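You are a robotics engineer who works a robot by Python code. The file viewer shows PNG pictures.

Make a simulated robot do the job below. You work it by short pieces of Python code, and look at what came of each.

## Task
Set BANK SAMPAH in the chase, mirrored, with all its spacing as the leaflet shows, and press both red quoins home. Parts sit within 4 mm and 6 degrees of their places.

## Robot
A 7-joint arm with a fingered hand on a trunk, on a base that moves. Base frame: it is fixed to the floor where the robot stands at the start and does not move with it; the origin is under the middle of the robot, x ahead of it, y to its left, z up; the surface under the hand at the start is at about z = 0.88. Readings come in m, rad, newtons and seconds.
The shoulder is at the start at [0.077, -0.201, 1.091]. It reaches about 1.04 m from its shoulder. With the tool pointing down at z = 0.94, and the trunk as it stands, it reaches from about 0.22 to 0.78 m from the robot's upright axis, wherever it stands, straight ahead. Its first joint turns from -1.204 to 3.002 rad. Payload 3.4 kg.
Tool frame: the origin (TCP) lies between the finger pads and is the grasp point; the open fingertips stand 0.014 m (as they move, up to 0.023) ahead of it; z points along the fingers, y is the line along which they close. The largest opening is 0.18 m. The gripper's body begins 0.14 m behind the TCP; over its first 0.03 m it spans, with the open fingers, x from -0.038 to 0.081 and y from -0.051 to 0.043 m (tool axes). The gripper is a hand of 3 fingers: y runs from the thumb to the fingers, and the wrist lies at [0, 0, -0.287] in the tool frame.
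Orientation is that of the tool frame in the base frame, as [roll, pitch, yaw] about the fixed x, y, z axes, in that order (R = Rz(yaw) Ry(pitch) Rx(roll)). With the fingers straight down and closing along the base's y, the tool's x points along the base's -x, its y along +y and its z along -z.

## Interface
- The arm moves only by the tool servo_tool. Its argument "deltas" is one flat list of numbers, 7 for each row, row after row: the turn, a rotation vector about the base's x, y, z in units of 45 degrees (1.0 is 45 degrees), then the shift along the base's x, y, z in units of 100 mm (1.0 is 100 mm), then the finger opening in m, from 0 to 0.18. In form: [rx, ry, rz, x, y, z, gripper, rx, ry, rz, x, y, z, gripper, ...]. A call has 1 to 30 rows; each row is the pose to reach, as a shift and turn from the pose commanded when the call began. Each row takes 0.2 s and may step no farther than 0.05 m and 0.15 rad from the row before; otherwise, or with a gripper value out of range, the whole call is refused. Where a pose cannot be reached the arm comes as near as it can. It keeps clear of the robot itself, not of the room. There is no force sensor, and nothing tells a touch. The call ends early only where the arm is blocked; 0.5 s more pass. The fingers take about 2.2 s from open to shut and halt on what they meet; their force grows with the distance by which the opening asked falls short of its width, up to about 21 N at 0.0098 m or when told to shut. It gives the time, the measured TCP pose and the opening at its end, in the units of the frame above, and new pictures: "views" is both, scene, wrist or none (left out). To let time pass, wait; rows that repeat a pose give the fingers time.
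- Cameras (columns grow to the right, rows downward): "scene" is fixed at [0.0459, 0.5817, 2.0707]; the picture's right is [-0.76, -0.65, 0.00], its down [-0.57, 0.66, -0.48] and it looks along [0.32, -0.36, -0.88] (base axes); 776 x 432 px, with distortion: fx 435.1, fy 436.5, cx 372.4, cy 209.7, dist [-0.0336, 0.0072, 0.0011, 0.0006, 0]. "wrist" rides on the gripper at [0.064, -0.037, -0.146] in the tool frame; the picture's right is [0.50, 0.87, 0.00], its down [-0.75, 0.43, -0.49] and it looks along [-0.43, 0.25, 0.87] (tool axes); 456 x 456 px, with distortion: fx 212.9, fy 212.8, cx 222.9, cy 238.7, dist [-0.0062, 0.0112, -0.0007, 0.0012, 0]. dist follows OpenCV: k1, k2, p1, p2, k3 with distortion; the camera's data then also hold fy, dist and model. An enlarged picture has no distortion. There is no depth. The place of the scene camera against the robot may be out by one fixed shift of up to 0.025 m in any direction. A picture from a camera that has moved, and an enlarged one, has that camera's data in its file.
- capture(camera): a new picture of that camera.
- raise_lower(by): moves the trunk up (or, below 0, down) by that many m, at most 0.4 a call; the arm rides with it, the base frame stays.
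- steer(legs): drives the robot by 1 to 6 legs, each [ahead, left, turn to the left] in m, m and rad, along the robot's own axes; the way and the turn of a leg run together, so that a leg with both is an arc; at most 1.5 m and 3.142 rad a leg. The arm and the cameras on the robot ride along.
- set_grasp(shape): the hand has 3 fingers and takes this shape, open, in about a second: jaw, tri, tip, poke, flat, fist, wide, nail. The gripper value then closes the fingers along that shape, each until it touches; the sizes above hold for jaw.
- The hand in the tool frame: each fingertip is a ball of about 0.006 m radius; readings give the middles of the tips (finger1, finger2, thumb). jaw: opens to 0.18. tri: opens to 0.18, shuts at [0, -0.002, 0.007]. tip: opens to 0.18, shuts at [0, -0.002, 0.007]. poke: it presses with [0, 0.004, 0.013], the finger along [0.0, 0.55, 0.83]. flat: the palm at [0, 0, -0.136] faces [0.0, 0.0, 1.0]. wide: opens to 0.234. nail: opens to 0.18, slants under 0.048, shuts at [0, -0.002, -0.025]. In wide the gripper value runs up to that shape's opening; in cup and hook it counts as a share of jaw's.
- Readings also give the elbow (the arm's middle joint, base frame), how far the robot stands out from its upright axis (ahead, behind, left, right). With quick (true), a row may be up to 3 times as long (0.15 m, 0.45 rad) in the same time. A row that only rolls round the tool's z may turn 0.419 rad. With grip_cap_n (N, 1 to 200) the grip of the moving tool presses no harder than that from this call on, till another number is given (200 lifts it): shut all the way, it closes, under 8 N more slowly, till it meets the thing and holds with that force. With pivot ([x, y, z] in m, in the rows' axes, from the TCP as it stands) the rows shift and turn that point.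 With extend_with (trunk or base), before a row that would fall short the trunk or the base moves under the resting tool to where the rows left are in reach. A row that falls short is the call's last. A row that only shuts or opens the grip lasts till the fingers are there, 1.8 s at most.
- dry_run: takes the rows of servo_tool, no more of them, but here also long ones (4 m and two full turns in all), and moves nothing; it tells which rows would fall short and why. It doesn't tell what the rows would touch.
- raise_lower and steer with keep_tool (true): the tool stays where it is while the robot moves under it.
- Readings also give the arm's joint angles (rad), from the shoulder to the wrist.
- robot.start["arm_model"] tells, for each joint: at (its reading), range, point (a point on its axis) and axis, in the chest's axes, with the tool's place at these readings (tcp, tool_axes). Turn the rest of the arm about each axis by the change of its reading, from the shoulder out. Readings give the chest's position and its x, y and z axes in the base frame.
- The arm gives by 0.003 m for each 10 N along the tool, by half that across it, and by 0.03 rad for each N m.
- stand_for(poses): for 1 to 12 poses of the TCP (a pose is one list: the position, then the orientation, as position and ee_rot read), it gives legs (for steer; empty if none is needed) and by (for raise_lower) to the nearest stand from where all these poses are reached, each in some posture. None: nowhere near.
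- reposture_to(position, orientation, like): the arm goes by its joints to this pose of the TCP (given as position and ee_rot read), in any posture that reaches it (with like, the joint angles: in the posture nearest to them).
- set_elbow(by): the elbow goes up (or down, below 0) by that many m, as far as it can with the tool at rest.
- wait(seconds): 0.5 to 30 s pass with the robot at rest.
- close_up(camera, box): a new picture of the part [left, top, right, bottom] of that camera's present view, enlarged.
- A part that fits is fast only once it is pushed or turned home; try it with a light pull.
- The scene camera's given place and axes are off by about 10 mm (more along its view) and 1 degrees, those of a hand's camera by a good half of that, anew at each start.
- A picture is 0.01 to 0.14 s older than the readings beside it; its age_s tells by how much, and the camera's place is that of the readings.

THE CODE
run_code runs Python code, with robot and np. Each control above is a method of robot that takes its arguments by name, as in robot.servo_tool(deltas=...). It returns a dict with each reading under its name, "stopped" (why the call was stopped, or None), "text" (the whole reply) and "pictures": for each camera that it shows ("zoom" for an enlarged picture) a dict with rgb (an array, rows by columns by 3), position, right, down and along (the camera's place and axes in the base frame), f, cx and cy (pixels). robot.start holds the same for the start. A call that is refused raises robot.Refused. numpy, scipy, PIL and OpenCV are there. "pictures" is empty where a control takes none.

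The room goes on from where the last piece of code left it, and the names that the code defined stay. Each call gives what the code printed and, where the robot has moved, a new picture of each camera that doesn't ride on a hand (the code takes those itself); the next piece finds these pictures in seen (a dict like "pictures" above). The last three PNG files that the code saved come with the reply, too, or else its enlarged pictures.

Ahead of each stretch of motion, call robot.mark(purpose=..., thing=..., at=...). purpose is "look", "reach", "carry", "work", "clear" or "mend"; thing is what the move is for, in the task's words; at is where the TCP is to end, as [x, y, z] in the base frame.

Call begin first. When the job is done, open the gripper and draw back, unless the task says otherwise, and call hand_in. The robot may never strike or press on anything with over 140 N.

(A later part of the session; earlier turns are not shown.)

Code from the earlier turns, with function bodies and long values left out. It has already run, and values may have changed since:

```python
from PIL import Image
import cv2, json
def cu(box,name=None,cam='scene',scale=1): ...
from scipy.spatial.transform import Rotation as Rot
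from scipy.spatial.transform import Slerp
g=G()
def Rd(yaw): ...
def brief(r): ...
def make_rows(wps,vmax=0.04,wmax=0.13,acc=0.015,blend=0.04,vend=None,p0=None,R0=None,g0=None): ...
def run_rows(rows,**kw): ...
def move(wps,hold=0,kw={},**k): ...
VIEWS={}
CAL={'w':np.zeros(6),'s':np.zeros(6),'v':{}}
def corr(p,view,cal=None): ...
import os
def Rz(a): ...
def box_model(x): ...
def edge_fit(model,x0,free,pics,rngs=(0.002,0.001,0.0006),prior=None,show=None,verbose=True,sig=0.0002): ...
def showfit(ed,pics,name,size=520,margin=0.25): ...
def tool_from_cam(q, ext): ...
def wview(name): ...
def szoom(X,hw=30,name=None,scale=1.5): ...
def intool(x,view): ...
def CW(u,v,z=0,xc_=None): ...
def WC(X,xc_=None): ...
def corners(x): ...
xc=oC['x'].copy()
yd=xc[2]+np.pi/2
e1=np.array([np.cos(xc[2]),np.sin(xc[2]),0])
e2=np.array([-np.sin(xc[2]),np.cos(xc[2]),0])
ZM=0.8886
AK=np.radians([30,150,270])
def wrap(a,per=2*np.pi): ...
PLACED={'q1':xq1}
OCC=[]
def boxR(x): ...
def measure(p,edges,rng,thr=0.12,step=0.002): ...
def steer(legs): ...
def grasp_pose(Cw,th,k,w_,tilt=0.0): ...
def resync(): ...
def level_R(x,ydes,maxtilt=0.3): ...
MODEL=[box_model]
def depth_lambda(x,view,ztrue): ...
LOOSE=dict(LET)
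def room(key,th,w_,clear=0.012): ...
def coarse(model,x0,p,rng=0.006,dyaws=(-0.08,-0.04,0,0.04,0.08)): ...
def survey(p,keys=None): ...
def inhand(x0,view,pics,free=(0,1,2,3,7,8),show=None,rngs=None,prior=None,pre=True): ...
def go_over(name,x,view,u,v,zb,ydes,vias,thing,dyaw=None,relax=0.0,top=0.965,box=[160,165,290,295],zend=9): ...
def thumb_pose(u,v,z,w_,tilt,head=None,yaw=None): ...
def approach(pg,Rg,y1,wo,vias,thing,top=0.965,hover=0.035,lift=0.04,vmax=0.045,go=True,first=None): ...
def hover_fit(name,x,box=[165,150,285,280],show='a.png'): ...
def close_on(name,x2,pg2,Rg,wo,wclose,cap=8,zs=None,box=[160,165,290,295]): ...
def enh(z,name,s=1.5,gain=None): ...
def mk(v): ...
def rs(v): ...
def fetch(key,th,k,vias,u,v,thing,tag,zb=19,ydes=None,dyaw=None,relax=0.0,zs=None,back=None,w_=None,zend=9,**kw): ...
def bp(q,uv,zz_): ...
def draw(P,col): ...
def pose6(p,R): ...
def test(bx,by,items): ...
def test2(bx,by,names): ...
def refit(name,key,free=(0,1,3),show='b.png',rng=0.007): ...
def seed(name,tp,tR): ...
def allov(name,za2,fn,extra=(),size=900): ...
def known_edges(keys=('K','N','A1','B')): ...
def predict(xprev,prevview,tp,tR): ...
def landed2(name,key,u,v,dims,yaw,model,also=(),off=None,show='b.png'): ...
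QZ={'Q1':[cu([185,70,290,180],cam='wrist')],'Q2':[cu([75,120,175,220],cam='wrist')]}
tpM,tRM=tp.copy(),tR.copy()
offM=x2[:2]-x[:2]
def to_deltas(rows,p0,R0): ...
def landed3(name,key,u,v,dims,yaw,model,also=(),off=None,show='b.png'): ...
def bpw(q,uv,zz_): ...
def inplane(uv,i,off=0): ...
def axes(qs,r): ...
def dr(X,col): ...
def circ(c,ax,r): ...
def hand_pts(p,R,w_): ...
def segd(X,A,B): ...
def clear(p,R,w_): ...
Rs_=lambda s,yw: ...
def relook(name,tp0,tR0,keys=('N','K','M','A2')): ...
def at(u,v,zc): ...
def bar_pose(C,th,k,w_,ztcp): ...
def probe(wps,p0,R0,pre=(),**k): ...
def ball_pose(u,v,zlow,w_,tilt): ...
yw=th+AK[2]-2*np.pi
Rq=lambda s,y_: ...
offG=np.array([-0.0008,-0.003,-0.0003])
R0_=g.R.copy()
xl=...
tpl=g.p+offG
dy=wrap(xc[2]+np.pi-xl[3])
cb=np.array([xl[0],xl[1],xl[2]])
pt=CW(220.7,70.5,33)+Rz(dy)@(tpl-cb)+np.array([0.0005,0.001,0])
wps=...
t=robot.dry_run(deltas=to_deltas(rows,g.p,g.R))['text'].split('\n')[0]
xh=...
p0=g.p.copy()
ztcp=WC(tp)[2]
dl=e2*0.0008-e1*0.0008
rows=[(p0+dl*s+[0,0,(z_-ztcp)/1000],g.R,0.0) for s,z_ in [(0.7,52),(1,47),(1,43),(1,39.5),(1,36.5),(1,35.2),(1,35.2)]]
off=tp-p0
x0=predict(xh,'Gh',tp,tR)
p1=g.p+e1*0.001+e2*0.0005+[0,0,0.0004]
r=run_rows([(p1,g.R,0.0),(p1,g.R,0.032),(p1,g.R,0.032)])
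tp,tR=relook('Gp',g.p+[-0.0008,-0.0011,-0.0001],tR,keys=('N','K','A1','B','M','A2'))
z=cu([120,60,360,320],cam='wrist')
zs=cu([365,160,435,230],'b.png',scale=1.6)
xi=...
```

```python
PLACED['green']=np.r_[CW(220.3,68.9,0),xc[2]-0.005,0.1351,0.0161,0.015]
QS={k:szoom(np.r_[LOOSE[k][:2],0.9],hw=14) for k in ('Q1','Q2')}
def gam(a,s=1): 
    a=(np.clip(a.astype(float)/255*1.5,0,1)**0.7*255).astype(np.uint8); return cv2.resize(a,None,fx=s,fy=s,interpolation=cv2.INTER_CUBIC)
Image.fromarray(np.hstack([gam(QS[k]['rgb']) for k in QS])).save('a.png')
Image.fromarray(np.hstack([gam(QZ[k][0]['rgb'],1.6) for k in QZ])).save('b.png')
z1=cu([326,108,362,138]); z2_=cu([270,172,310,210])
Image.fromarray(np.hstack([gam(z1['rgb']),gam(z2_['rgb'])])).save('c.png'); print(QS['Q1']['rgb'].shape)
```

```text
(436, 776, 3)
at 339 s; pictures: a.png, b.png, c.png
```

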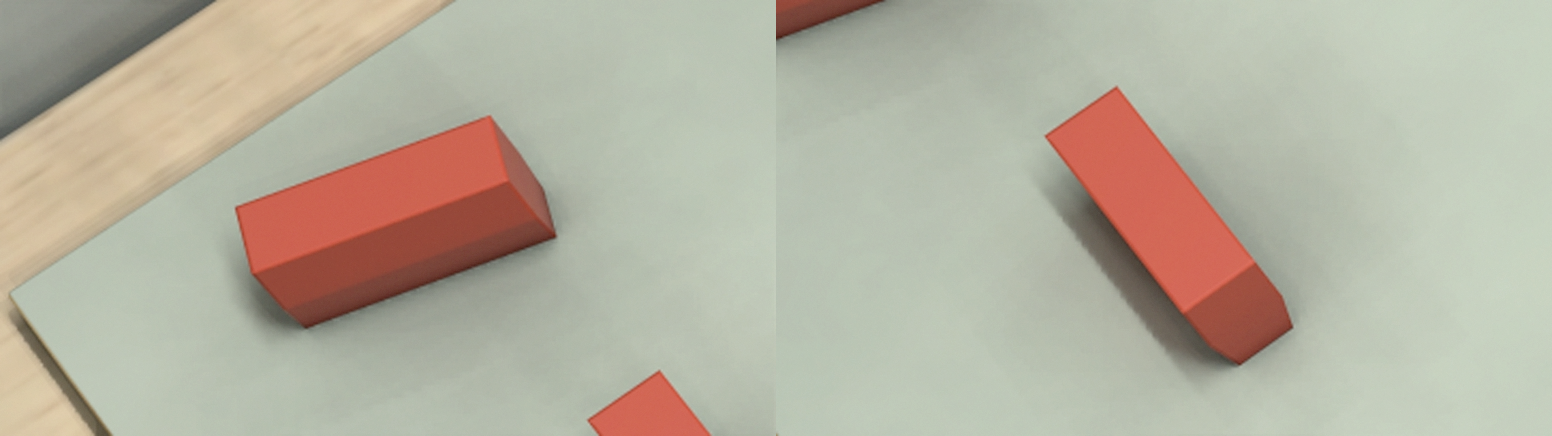

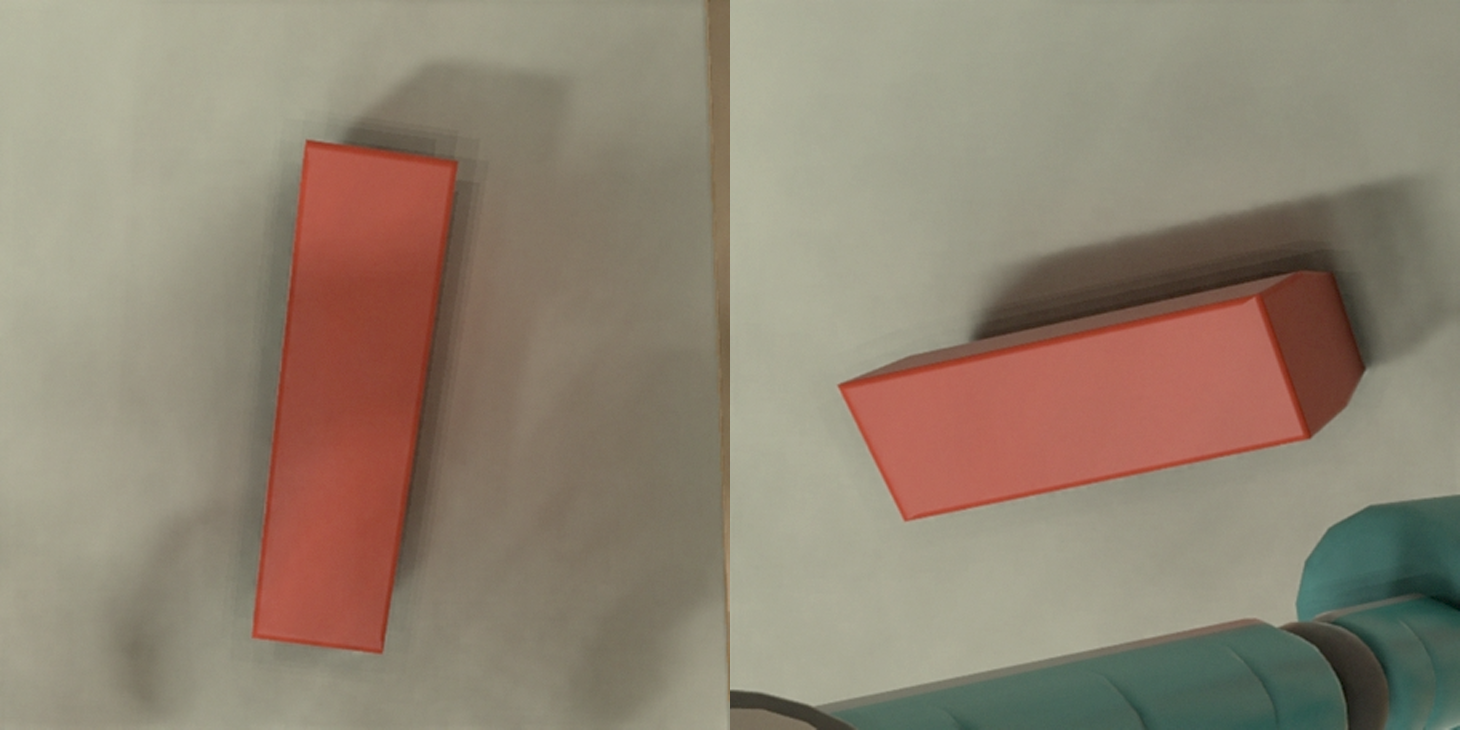

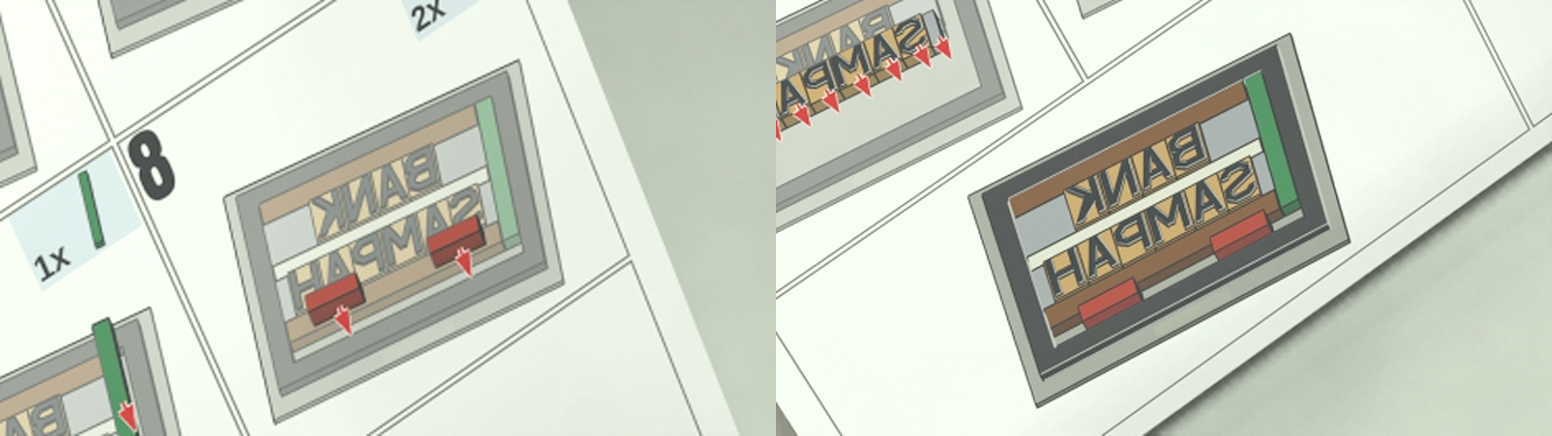

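```python
QD=dict(wb=0.012,ht=0.008)
def quoin_edges(x,wb,ht):
    Rb=boxR(x); c=np.array([x[0],x[1],x[2]+x[6]/2]); L,W,H=x[4:7]; P=lambda i,y,z:c+Rb@np.array([i*L/2,y,z-H/2]); ex,ey,ez_=Rb.T; out=[]
    for s in (-1,1):
        nt=s*ey*ht-ez_*(W-wb)/2; nt/=np.linalg.norm(nt)
        out+=[(P(-1,s*W/2,H),P(1,s*W/2,H),[ez_,s*ey]),(P(s,-W/2,H),P(s,W/2,H),[ez_,s*ex]),(P(-1,s*wb/2,0),P(1,s*wb/2,0),[nt]),(P(s,-wb/2,0),P(s,wb/2,0),[s*ex]),(P(-1,s*W/2,ht),P(1,s*W/2,ht),[s*ey])]
        for i in (-1,1): out+=[(P(i,s*W/2,H),P(i,s*W/2,ht),[i*ex,s*ey]),(P(i,s*W/2,ht),P(i,s*wb/2,0),[i*ex,nt])]
    return out
OCC[:]=[]; seed('Mv',tpM-np.r_[offM,0.0012],tRM); ims=[]
for k_ in ('Q1','Q2'):
    m=lambda x:quoin_edges(x[:7],x[7],x[8]); x0=np.r_[LOOSE[k_],0.012,0.008]; ps=[corr(QS[k_],'S'),corr(QZ[k_][0],'Mv')]
    x0=coarse(m,x0,ps[0],rng=0.006,dyaws=np.arange(-0.1,0.101,0.02))
    x=edge_fit(m,x0,[0,1,3,4,5,6,7,8],ps[:1],rngs=(0.002,0.001,0.0006)); x2=edge_fit(m,x,[0,1,3,4,5,6,7,8],ps,rngs=(0.002,0.001,0.0006))
    showfit(m(x),ps,'tmp.png',size=400,margin=0.2); ims.append(np.array(Image.open('tmp.png'))); os.remove('tmp.png'); LOOSE[k_]=x[:7]; QD[k_]=x
Image.fromarray(np.hstack(ims)).save('a.png')
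```

```text
n [160] med|r| mm 0.03 x [ 0.8504  0.4894  0.8886 -2.0137  0.05    0.0161  0.0279  0.0117  0.0121]
n [160, 58] med|r| mm 0.03 x [ 0.8504  0.4894  0.8886 -2.0141  0.0501  0.0161  0.028   0.0116  0.0121]
n [95] med|r| mm 0.01 x [ 0.7534  0.4884  0.8886 -0.1311  0.0502  0.016   0.0276  0.0119  0.012 ]
n [93, 129] med|r| mm 0.11 x [ 0.7531  0.4886  0.8886 -0.1281  0.0495  0.0158  0.0276  0.0119  0.0042]
at 339 s; pictures: a.png
```

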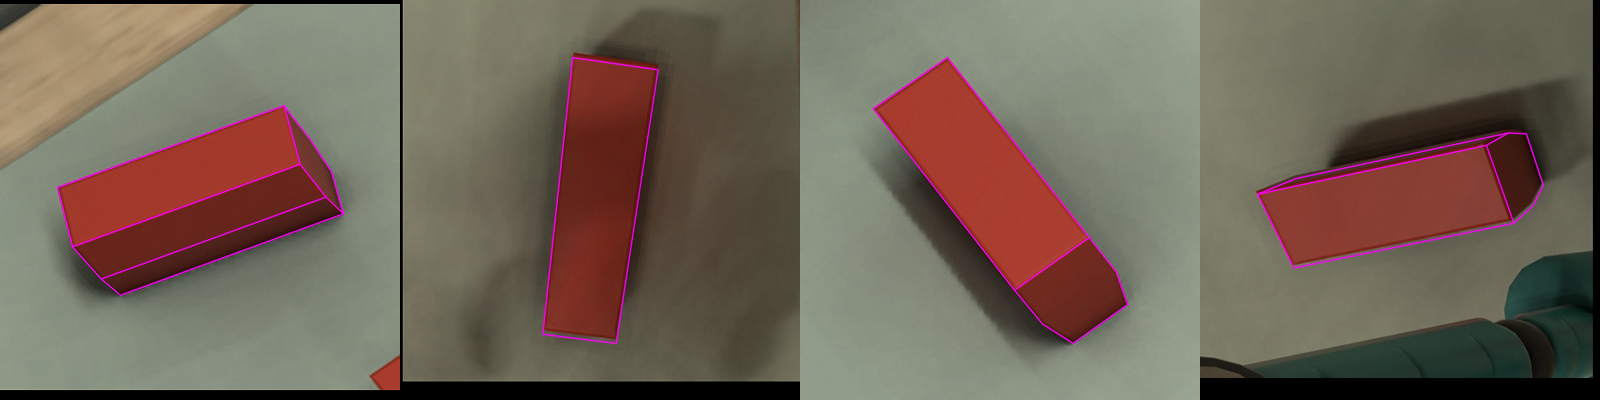

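```python
def quoin_model(x): return quoin_edges(x,0.0118,0.012)
for k_ in ('Q1','Q2'): LOOSE[k_][4:7]=[0.05,0.016,0.0279]
pu=g.p+[0,0,0.043]
robot.mark(purpose='clear',thing='green bar',at=list(map(float,pu)))
r=move([(g.p+[0,0,0.018],None,None,0.015),(pu,Rd(3.01),0.055)]); g.yaw=3.01; brief(r)
x=LOOSE['Q2']; th=x[3]+1.5*np.pi; pg,Rg,wc=grasp_pose([x[0],x[1],x[2]+x[6]-0.0055],th,2,0.05); print(pg,wc)
robot.mark(purpose='reach',thing='first red quoin',at=list(map(float,pg)))
b=np.array(g.last['robot x, y, heading']); d=Rz(-b[2])[:2,:2]@(np.array([0.078,0.675])-b[:2])
r=steer([[float(d[0]),float(d[1]),0.0]]); print(r['stopped'],resync()[0])
zs=cu([318,168,436,282],'a.png',scale=2.0)
```

```text
t 340.2 pos [0.4488, 0.0062, 0.9742] rot [-3.141, -0.005, 3.01] w 0.0553 stop None
 tips [[0.0289, 0.0161, 0.0074], [-0.0289, 0.0176, 0.0072], [0.0006, -0.0337, 0.0068]] q [1.508, 0.806, -1.351, 2.157, 1.59, -1.735, -0.094] base [-0.0485, 0.1455, 0.004] elbow [0.2718, -0.3105, 1.2062]
[0.7512 0.4717 0.922 ] 0.055549981495186224
t 343.5 pos [0.5798, 0.529, 0.9742] rot [-3.141, -0.001, 3.009] w 0.0551 stop None
 tips [[0.0289, 0.0161, 0.0074], [-0.0289, 0.0176, 0.0072], [0.0006, -0.0337, 0.0068]] q [1.508, 0.813, -1.349, 2.162, 1.587, -1.733, -0.096] base [0.0801, 0.674, 0.001] elbow [0.399, 0.2126, 1.2073]
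cmd [0.5774 0.5325 0.9742]
None [0.5789 0.5303 0.9741]
at 344 s; pictures: scene, a.png
```

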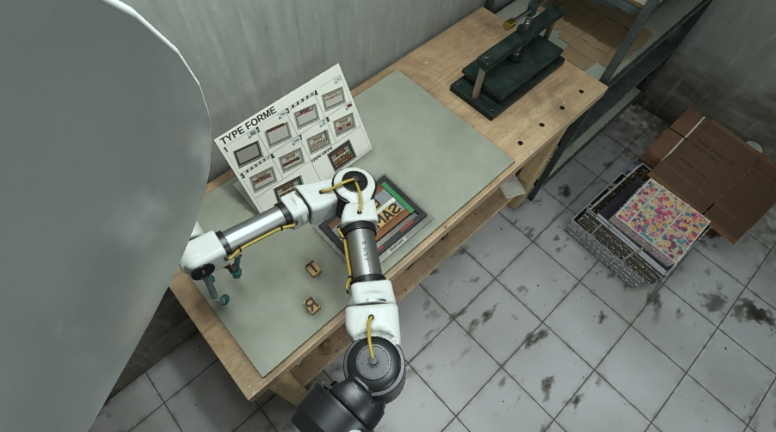

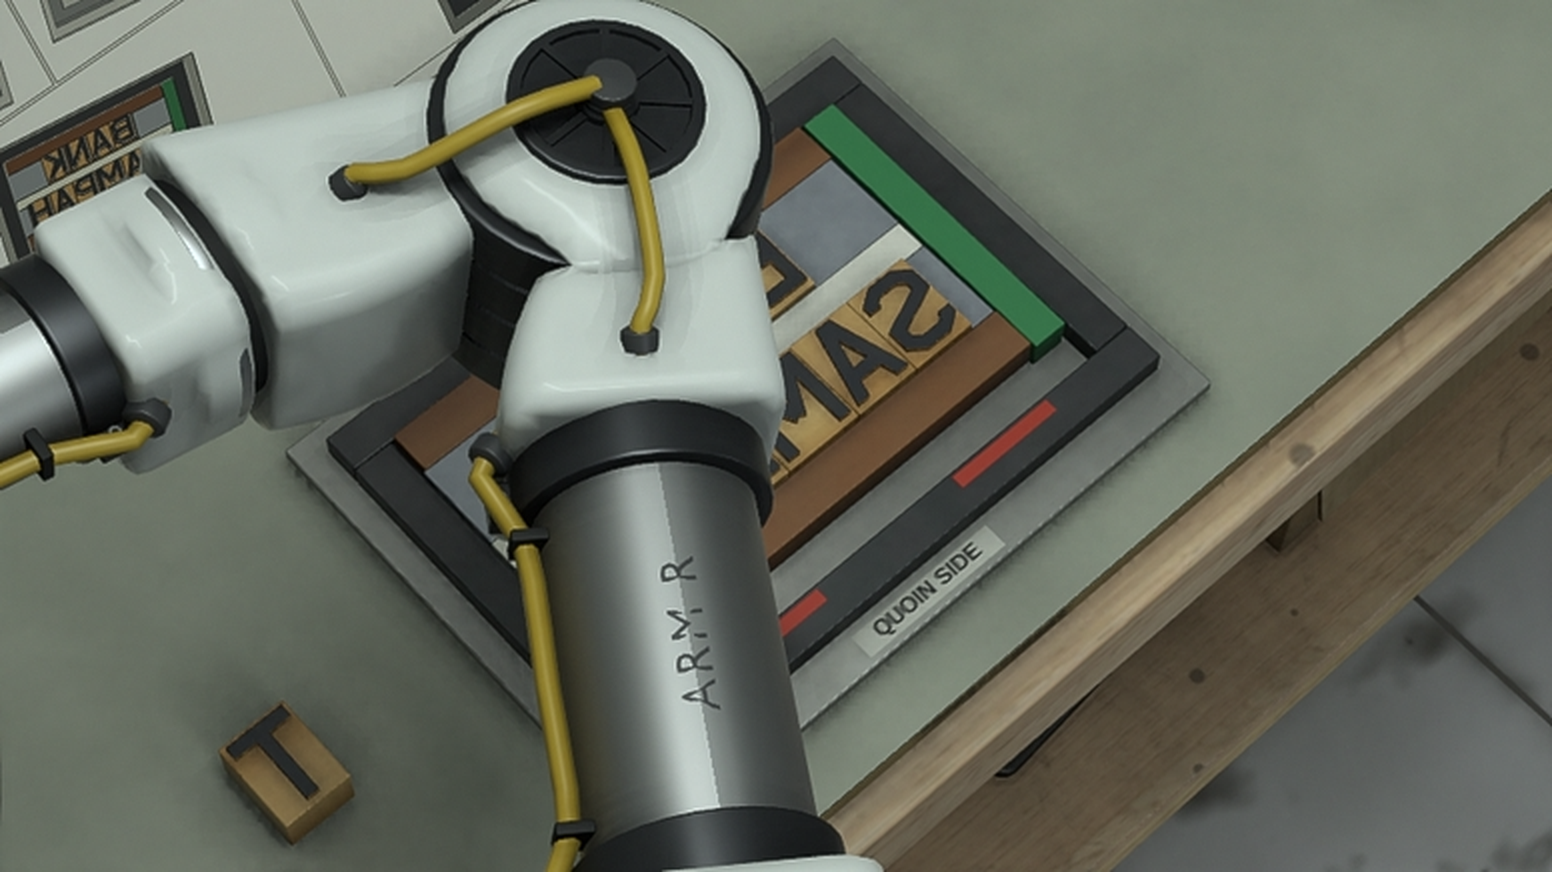

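```python
g.p=np.array([0.5792,0.5298,0.9741]); g.R=Rd(3.009); g.yaw=3.009; MODEL[0]=quoin_model
pg,Rg,wc=grasp_pose([x[0],x[1],x[2]+x[6]-0.0065],th,2,0.05); wo=2*((0.05+2*0.010)/np.sqrt(3)-0.006); print(pg,wc,wo)
ok=approach(pg,Rg,th+AK[2]-2*np.pi,wo,[],'first red quoin',top=0.97,hover=0.026,lift=0.0,first=g.p*0.9+np.r_[pg[:2],0.972]*0.1)
if ok:
    x2,tp,tR=hover_fit('Qav',x,box=[150,140,300,290]); d=(x2[:2]-x[:2])-(tp-g.p)[:2]; print('offset',d,x2[3]-x[3],Rot.from_matrix(tR@Rg.T).as_rotvec())
```

```text
[0.7512 0.4717 0.921 ] 0.055549981495186224 0.06882903768654762
t 345.6 pos [0.7502, 0.4729, 0.946] rot [-3.139, -0.002, 3.009] w 0.069 stop None
 tips [[0.0358, 0.0199, 0.0075], [-0.0349, 0.02, 0.0076], [0.0001, -0.0407, 0.0071]] q [1.501, 0.627, -1.388, 1.504, 1.466, -1.684, -0.576] base [0.0801, 0.6744, 0.001] elbow [0.4431, 0.2743, 1.1998]
n [150] med|r| mm 0.11 x [ 0.7537  0.487   0.8886 -0.128   0.05    0.016   0.0279  0.      0.    ]
fit-known [ 0.0003 -0.0014  0.      0.0032] tp-cmd [-0.0009 -0.0014 -0.0009]
offset [0.0012 0.0001] 0.0031732063258253507 [-0.0024  0.002  -0.0019]
at 346 s; pictures: scene, a.png
```

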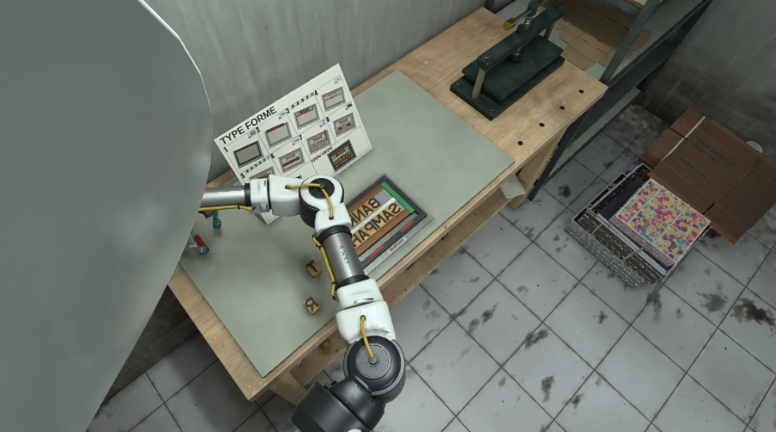

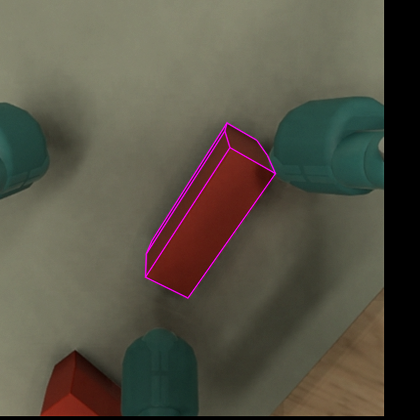

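```python
pg2=pg+np.r_[d,0.0004]; g.wc=wc
rows=make_rows([(pg2+[0,0,0.012],Rg,wo),(pg2,Rg,wo,0.012)]); rows+=[rows[-1],(pg2,Rg,wc-0.005),(pg2,Rg,wc-0.005)]
r=run_rows(rows,grip_cap_n=8); brief(r)
V=wview('Qag'); z=cu([155,155,295,295],cam='wrist'); xx=inhand(x2,'Qag',[corr(z,'Qag')]); print('seat',intool(xx,'Qag')[0]); showfit(quoin_model(xx),[corr(z,'Qag')],'c.png',size=600,margin=0.5)
g.lam=depth_lambda(xx,'Qag',ZM); print(g.lam)
# the red marks on the wall
zs=cu([345,205,425,275],'b.png',scale=1.4); q_=corr(zs,'S'); a=zs['rgb'].astype(int); m=((a[...,0]>110)&(a[...,0]>2.0*a[...,1])&(a[...,0]>2.0*a[...,2])&(abs(a[...,1]-a[...,2])<22)).astype(np.uint8)
n,lab,st,cen=cv2.connectedComponentsWithStats(m)
for i in range(1,n):
    if st[i,4]>300:
        P=np.array([WC(bp(q_,(u_,v_),xc[3])) for v_,u_ in np.argwhere(lab==i)[::3]]); print(np.round(np.percentile(P[:,:2],[0.3,50,99.7],axis=0),1).tolist())
```

```text
t 348.2 pos [0.7508, 0.4736, 0.9212] rot [-3.139, -0.001, 3.009] w 0.0514 stop None
 tips [[0.0303, 0.0175, 0.0081], [-0.0297, 0.0168, 0.0083], [-0.0005, -0.0311, 0.0076]] q [1.464, 0.625, -1.396, 1.501, 1.438, -1.649, -0.579] base [0.0801, 0.6744, 0.001] elbow [0.4418, 0.2753, 1.1857]
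n [76] med|r| mm 0.03 x [ 0.7534  0.483   0.8896 -0.1411  0.05    0.016   0.0279  0.0722 -0.0101]
seat [-0.001   0.0115  0.0174]
1.0074421767156627
[[150.7, 154.6], [174.6, 157.5], [199.5, 160.3]]
[[30.4, 154.8], [54.9, 157.5], [78.9, 160.1]]
at 348 s; pictures: scene, c.png, b.png
```

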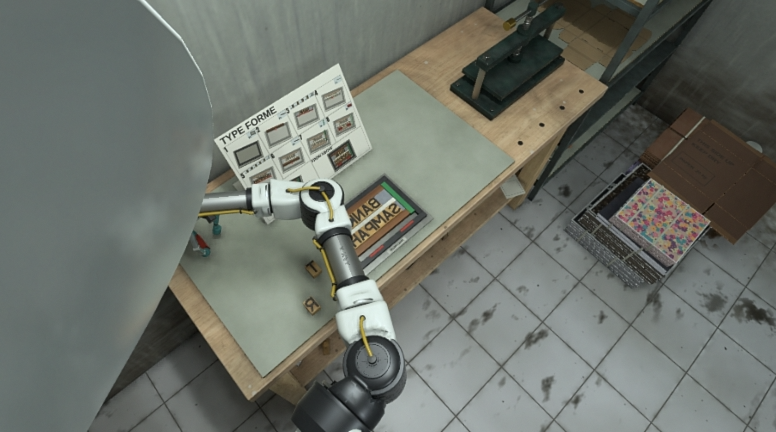

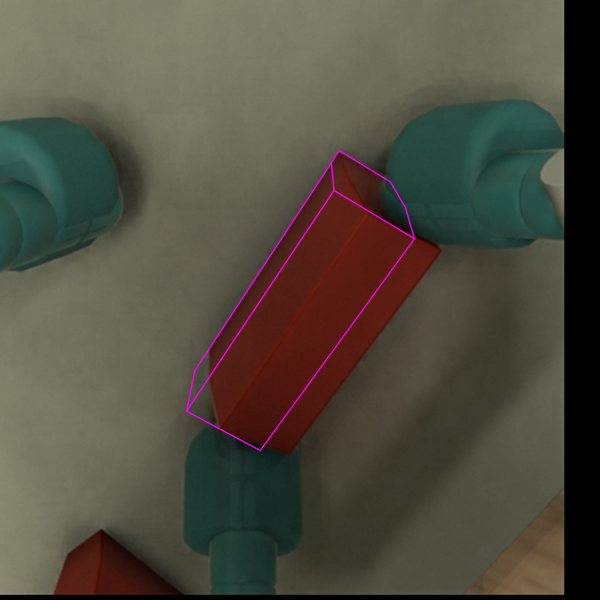

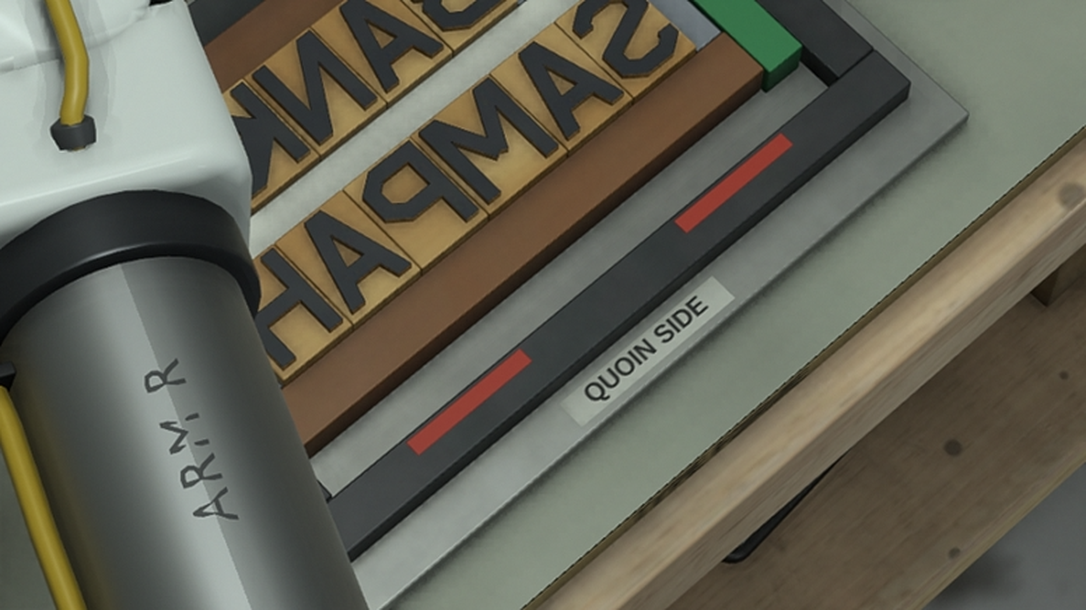

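```python
zq=szoom(np.r_[x[:2],0.905],hw=16); Image.fromarray(gam(zq['rgb'],1.5)).save('b.png'); qs_=corr(zq,'S'); qw_=corr(z,'Qag')
def qfit(x0,pics,rolls=(-0.3,-0.15,0,0.15,0.3),verbose=True):
    best=[]
    for ro in rolls:
        x_=np.r_[x0[:7],ro,0]; x_=coarse(quoin_model,x_,pics[0],rng=0.006,dyaws=(-0.05,0,0.05))
        x_=edge_fit(quoin_model,x_,(0,1,2,3,7,8),pics,rngs=(0.002,0.001,0.0006),prior=[.01,.01,.003,.1,.3,.1],verbose=False)
        n=sum(len(measure(p,quoin_model(x_),0.0004)) for p in pics); best.append((n,x_))
        if verbose: print(ro,n,np.round(x_,4))
    return max(best,key=lambda t:t[0])[1]
xq=qfit(x2,[qw_,qs_]); showfit(quoin_model(xq),[qw_,qs_],'c.png',size=600,margin=0.4); print(intool(xq,'Qag')[0])
```

```text
-0.3 217 [ 0.7537  0.4862  0.8888 -0.1347  0.05    0.016   0.0279 -0.176   0.0066]
-0.15 219 [ 0.7536  0.4862  0.8888 -0.1348  0.05    0.016   0.0279 -0.176   0.0073]
0 86 [ 0.7534  0.483   0.8895 -0.1415  0.05    0.016   0.0279  0.072  -0.013 ]
0.15 63 [ 0.7537  0.4828  0.8877 -0.1372  0.05    0.016   0.0279  0.2185  0.0045]
0.3 60 [ 0.7536  0.483   0.8883 -0.1369  0.05    0.016   0.0279  0.2443 -0.0043]
[-0.0008  0.0147  0.0182]
at 348 s; pictures: b.png, c.png
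```

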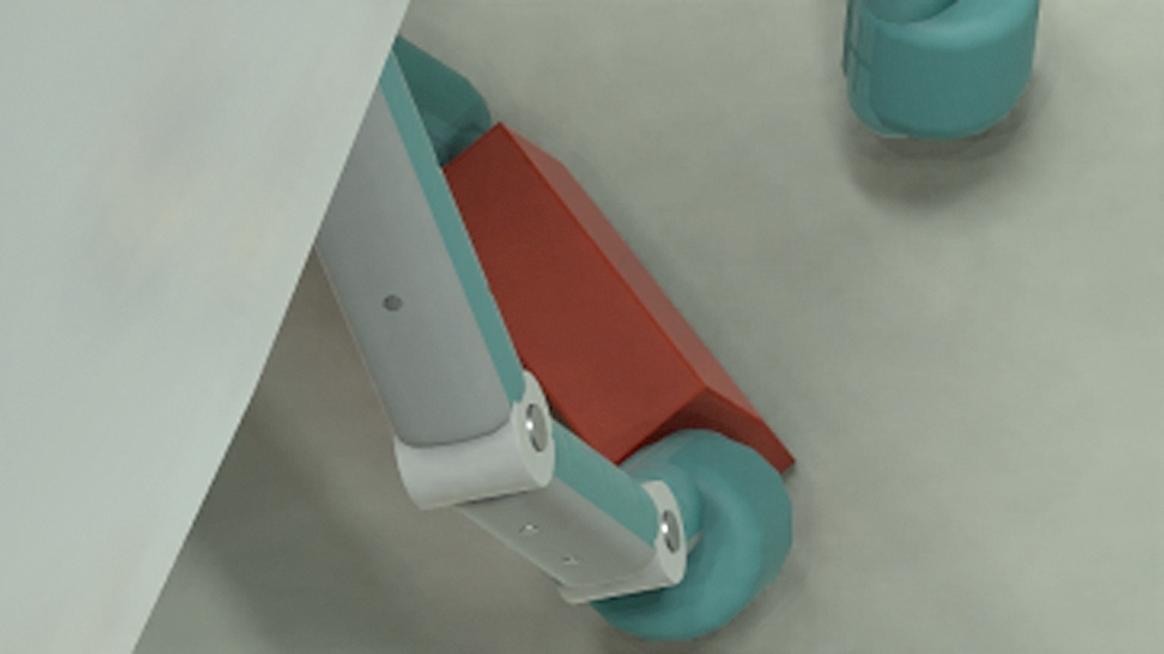

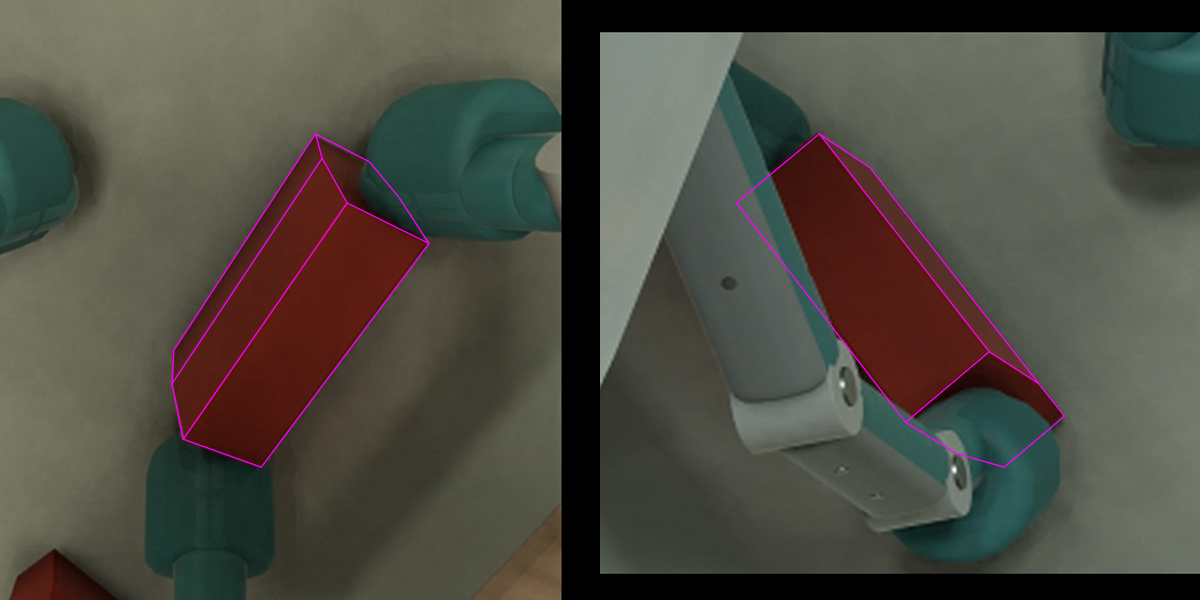

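```python
def qcarry(xq,view,u,vias,tiltmax,zb=20):
    tp0,tR0=tool_from_cam(corr(VIEWS[view],view),CAL['w']); dR=level_R(xq,xq[3]+wrap(yd-xq[3],np.pi/2)+np.round((g.dy-wrap(yd-xq[3],np.pi/2))/np.pi)*np.pi,tiltmax)
    cb=np.r_[xq[:2],xq[2]+xq[6]/2]; pt=CW(u,143.5,zb+xq[6]*500)+dR@(tp0-cb)-np.array([0.0005,-0.0015,-0.0003]); R1=dR@g.R
    pts=[np.r_[g.p[:2],0.965]]+[np.r_[v_,0.978] for v_ in vias]+[np.r_[pt[:2],0.975]]
    L=np.r_[0,np.cumsum([np.linalg.norm(b-a) for a,b in zip(pts,pts[1:])])]; S_=Slerp([0,1],Rot.from_matrix(np.array([g.R,R1])))
    wps=[(pts[0],None,None,0.02)]+[(p_,S_(fi).as_matrix(),None) for p_,fi in zip(pts[1:],(L/L[-1])[1:])]+[(pt,R1,None,0.012)]
    return make_rows(wps,vmax=0.042,wmax=0.13),pt
g.dy=-1.57; rows,pt=qcarry(xq,'Qag',175,[(0.58,0.40),(0.44,0.21)],0.13); t=robot.dry_run(deltas=to_deltas(rows,g.p,g.R))['text'].split('\n')[0]; print(len(rows),t,pt,Rot.from_matrix(rows[-1][1]).as_euler('xyz'))
if 'every row' in t:
    robot.mark(purpose='carry',thing='first red quoin',at=list(map(float,pt-[0,0,0.02]))); LOOSE.pop('Q2')
    r=run_rows(rows+[rows[-1]]); brief(r); g.yaw=1.436
    tp,tR=relook('Qah',g.p+[0.0005,-0.0015,-0.0003],g.R,keys=('A1','B','M','A2','S','P')); x0=predict(xq,'Qag',tp,tR); print(WC(x0[:3]),x0[7:])
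    z=cu([155,155,295,295],cam='wrist'); zs=szoom(CW(175,143,25),hw=22); Image.fromarray(gam(zs['rgb'],1.5)).save('b.png'); OCC[:]=[]
    xh=qfit(x0,[corr(z,'Qah'),corr(zs,'S')],rolls=(x0[7]-0.12,x0[7],x0[7]+0.12)); print(WC(xh[:3]),wrap(xh[3]-yd,np.pi/2),intool(xh,'Qah')[0]); print(np.round([WC(X) for X in corners(xh)],1).tolist()); showfit(quoin_model(xh),[corr(z,'Qah'),corr(zs,'S')],'c.png',size=600,margin=0.4)
```

```text
21 every row is in reach [0.3463 0.0428 0.9467] [3.0117 0.0058 3.0096]
t 353.2 pos [0.3452, 0.0428, 0.9482] rot [3.015, 0.005, 3.008] w 0.0512 stop None
 tips [[0.0284, 0.0156, 0.0072], [-0.028, 0.016, 0.0071], [-0.0005, -0.0311, 0.0076]] q [1.442, 2.007, -1.426, 2.014, 1.751, -1.506, -1.433] base [0.08, 0.6745, 0.001] elbow [-0.0161, 0.1105, 1.2582]
Qah n 874 med 0.45 [ 0.0005  0.0008  0.0005  0.0032 -0.0055  0.    ] tcp [0.3441 0.0438 0.948 ] -cmd [-0.0022  0.001   0.0012] [-0.007   0.0039 -0.0055]
[172.9959 146.4744  21.4081] [-0.0534  0.0042]
-0.17336896622626538 191 [ 0.3468  0.057   0.9177 -0.1381  0.05    0.016   0.0279 -0.1013 -0.0051]
-0.05336896622626539 239 [ 0.3467  0.059   0.9184 -0.1397  0.05    0.016   0.0279  0.0251  0.0047]
0.06663103377373461 233 [ 0.3467  0.059   0.9184 -0.1398  0.05    0.016   0.0279  0.0257  0.0055]
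[174.399  146.9112  22.0477] -0.005082416831685199 [-0.0004  0.0134  0.0174]
[[181.9, 172.0, 22.0], [165.9, 171.9, 22.4], [182.2, 122.0, 21.7], [166.2, 121.9, 22.1], [182.6, 171.9, 49.9], [166.6, 171.8, 50.3], [182.9, 121.9, 49.6], [166.9, 121.8, 50.0]]
at 353 s; pictures: scene, b.png, c.png
```

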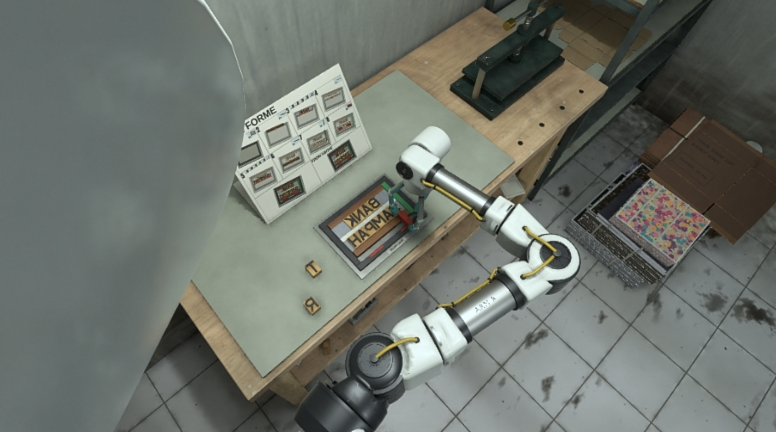

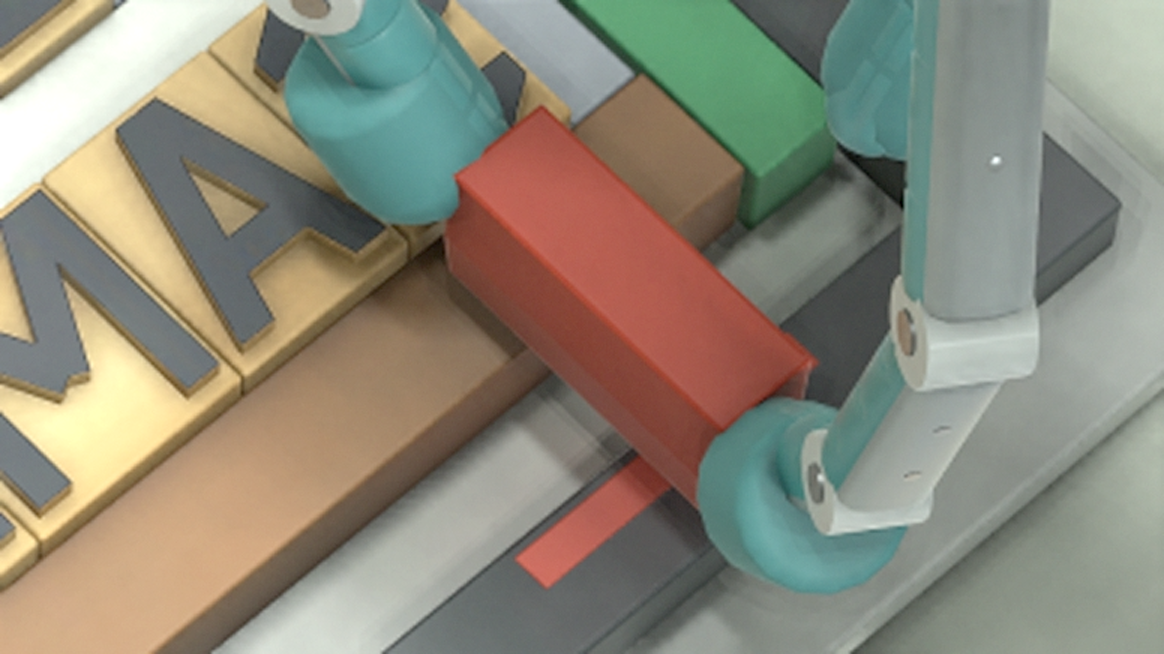

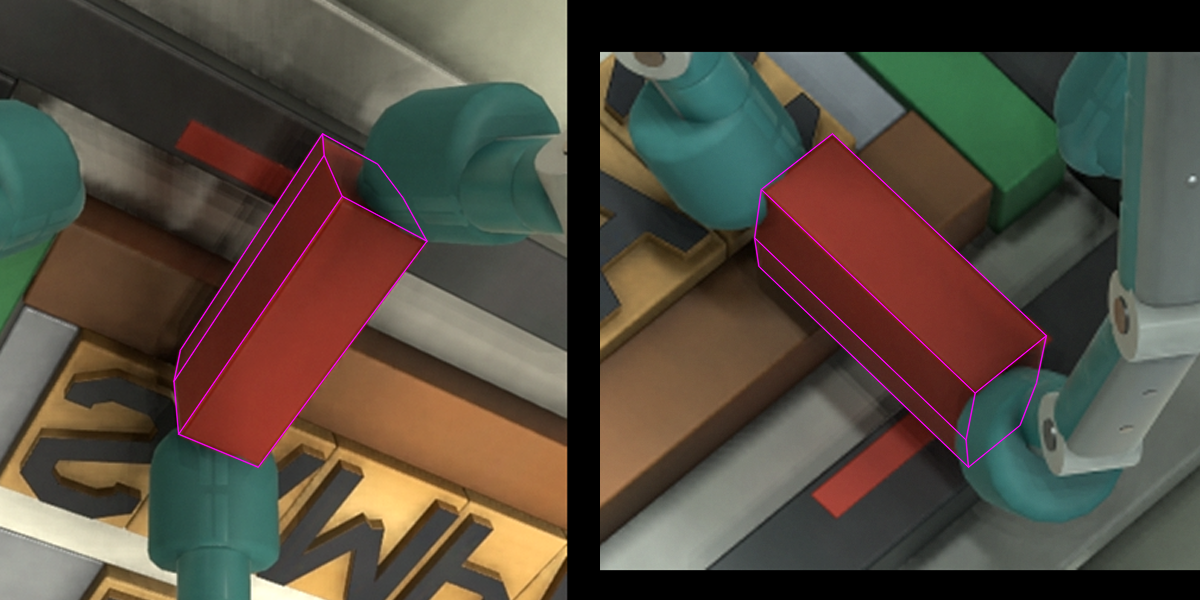

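```python
cb=np.r_[xh[:2],xh[2]+xh[6]/2]; off=tp-g.p; dyq=wrap(yd-np.pi-xh[3]); print(dyq); R0_=g.R.copy(); c1=CW(175,143.5,19+xh[6]*500)
def qp(s): 
    dR=Rz(dyq*s); return (cb+(c1-cb)*s**2+dR@(tp-cb)-off,dR@R0_,g.grip)
rows=[qp(s) for s in [0.04,0.12,0.21,0.30,0.39,0.48,0.57,0.66,0.75,0.84,0.92,0.975,1,1]]
t=robot.dry_run(deltas=to_deltas(rows,g.p,g.R))['text'].split('\n')[0]; print(t,Rot.from_matrix(rows[-1][1]).as_euler('xyz'))
if 'every row' in t and abs(dyq+1.565)<0.05:
    r=run_rows(rows); brief(r); g.yaw=1.44
    tp,tR=relook('Qai',g.p+off,g.R,keys=('A1','B','M','A2','S','P')); x0=predict(xh,'Qah',tp,tR); print(WC(x0[:3]),x0[7:])
    z=cu([155,155,295,295],cam='wrist'); zs=szoom(CW(175,143,25),hw=22); Image.fromarray(gam(zs['rgb'],1.5)).save('b.png'); OCC[:]=[]
    xh=qfit(x0,[corr(z,'Qai'),corr(zs,'S')],rolls=(x0[7]-0.1,x0[7],x0[7]+0.1)); print(WC(xh[:3]),wrap(xh[3]-yd+np.pi),intool(xh,'Qai')[0]); print(np.round([WC(X) for X in corners(xh)],1).tolist()); showfit(quoin_model(xh),[corr(z,'Qai'),corr(zs,'S')],'c.png',size=600,margin=0.4)
```

```text
-1.5657139099632114
every row is in reach [3.0117 0.0058 1.4439]
t 356.6 pos [0.3357, 0.0601, 0.943] rot [3.018, 0.003, 1.442] w 0.0507 stop None
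 tips [[0.0279, 0.0156, 0.0073], [-0.0278, 0.0162, 0.0069], [-0.0005, -0.0311, 0.0076]] q [1.365, 2.145, -1.433, 2.25, 1.59, -1.307, 0.246] base [0.08, 0.6744, 0.001] elbow [-0.0609, 0.1332, 1.278]
Qai n 815 med 0.28 [ 0.0011 -0.0011  0.0005  0.0009  0.0048  0.0004] tcp [0.3364 0.0603 0.9429] -cmd [-0.0005  0.0009 -0.0008] [0.0038 0.0014 0.0017]
[174.8013 141.7429  17.0661] [0.0307 0.0054]
-0.06929857528732182 218 [ 0.3503  0.0579  0.9139 -1.7027  0.05    0.016   0.0279 -0.0626 -0.0155]
0.03070142471267819 240 [ 0.3508  0.0584  0.9159 -1.6964  0.05    0.016   0.0279  0.0329 -0.014 ]
0.1307014247126782 234 [ 0.3508  0.0592  0.9161 -1.6877  0.05    0.016   0.0279  0.0344  0.0102]
[174.4033 142.731   19.5429] 0.008989834624036241 [0.     0.0127 0.0148]
[[149.7, 150.5, 18.9], [149.5, 134.5, 19.5], [199.7, 150.0, 19.6], [199.5, 134.1, 20.2], [149.3, 151.4, 46.8], [149.1, 135.4, 47.3], [199.3, 151.0, 47.5], [199.1, 135.0, 48.0]]
at 357 s; pictures: scene, b.png, c.png
```

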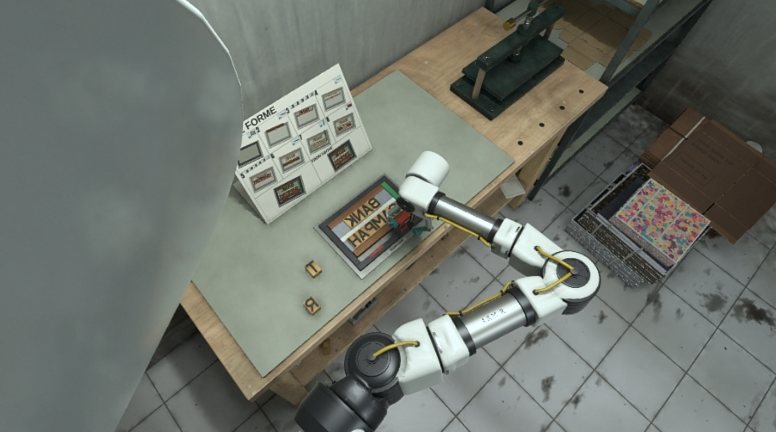

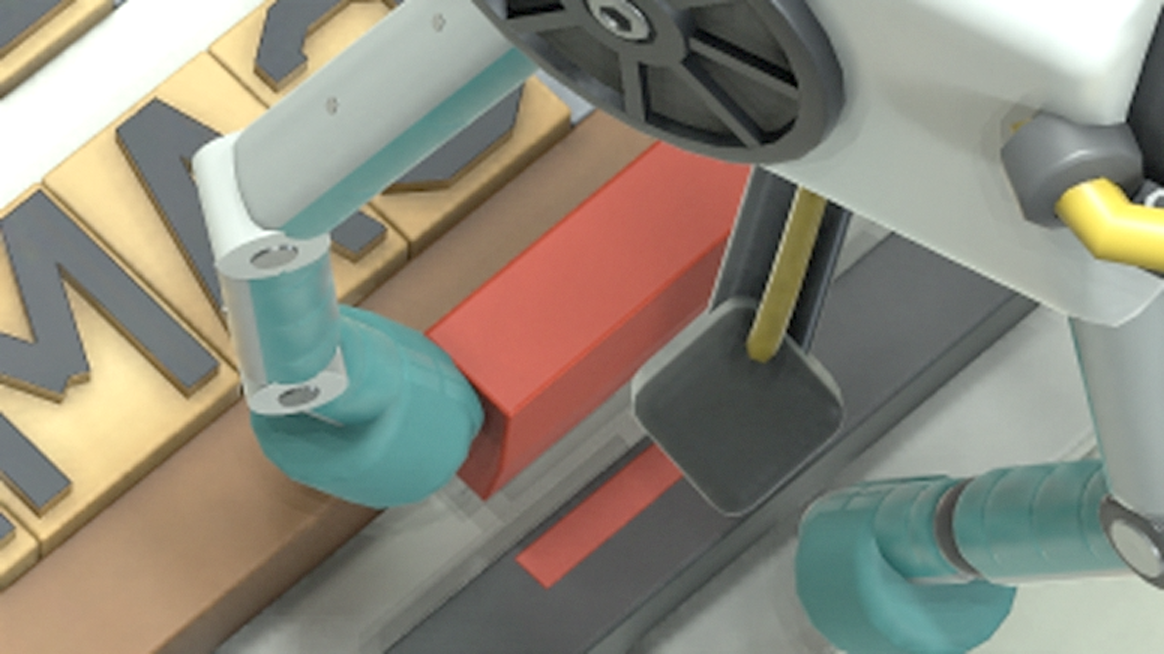

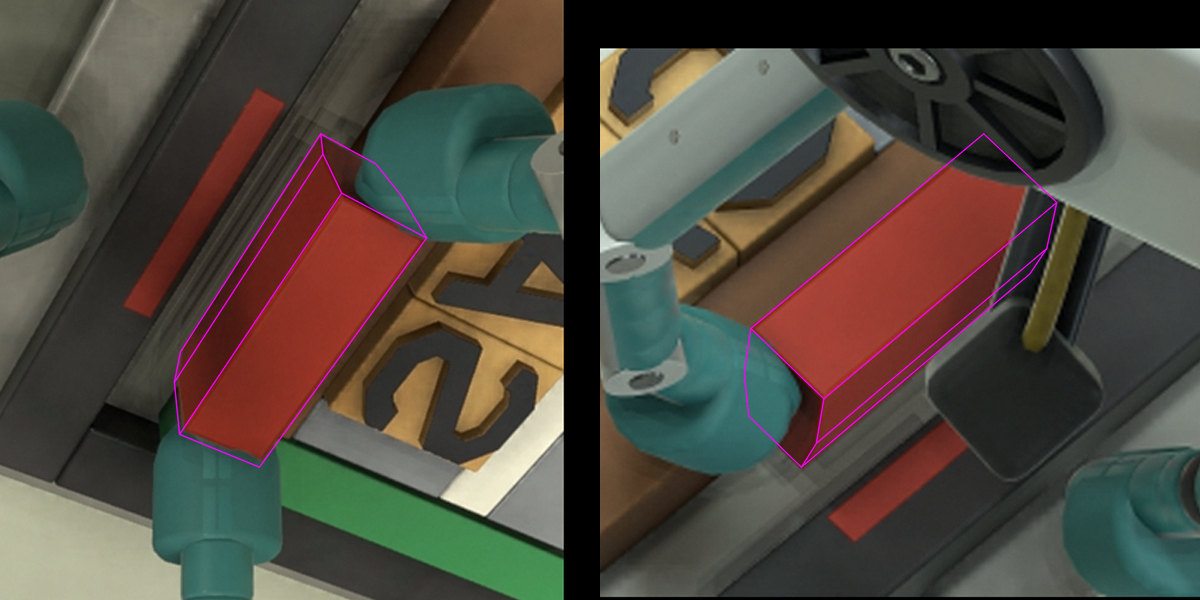

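```python
import inspect
r=robot.capture(camera='wrist'); Image.fromarray(cv2.resize(r['pictures']['wrist']['rgb'],(912,912),interpolation=cv2.INTER_CUBIC)).save('a.png')
z=robot.close_up(camera='wrist',box=[140,130,320,310]); Image.fromarray(z['pictures']['zoom']['rgb']).save('b.png')
```

```text
at 357 s; pictures: a.png, b.png
```

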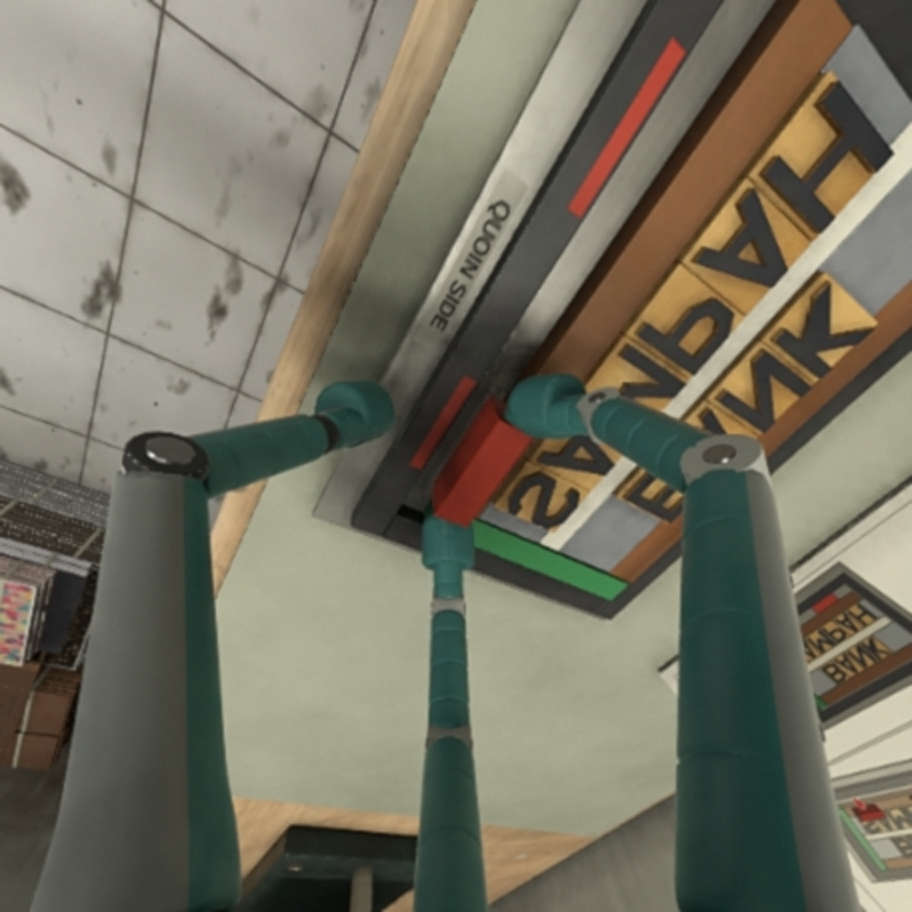

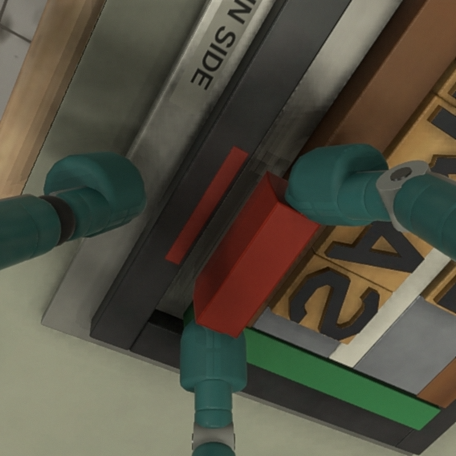

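```python
r=robot.capture(camera='scene'); Image.fromarray(cv2.resize(r['pictures']['scene']['rgb'],None,fx=1.6,fy=1.6,interpolation=cv2.INTER_CUBIC)).save('a.png')
z=robot.close_up(camera='wrist',box=[336,270,456,440]); Image.fromarray(z['pictures']['zoom']['rgb']).resize((700,900)).save('b.png')
import os
print([f for f in os.listdir('.') if f.endswith('png')])
```

```text
['leaf.png', 'a.png', 'c.png', 'w0.png', 'b.png']
at 357 s; pictures: a.png, b.png
```

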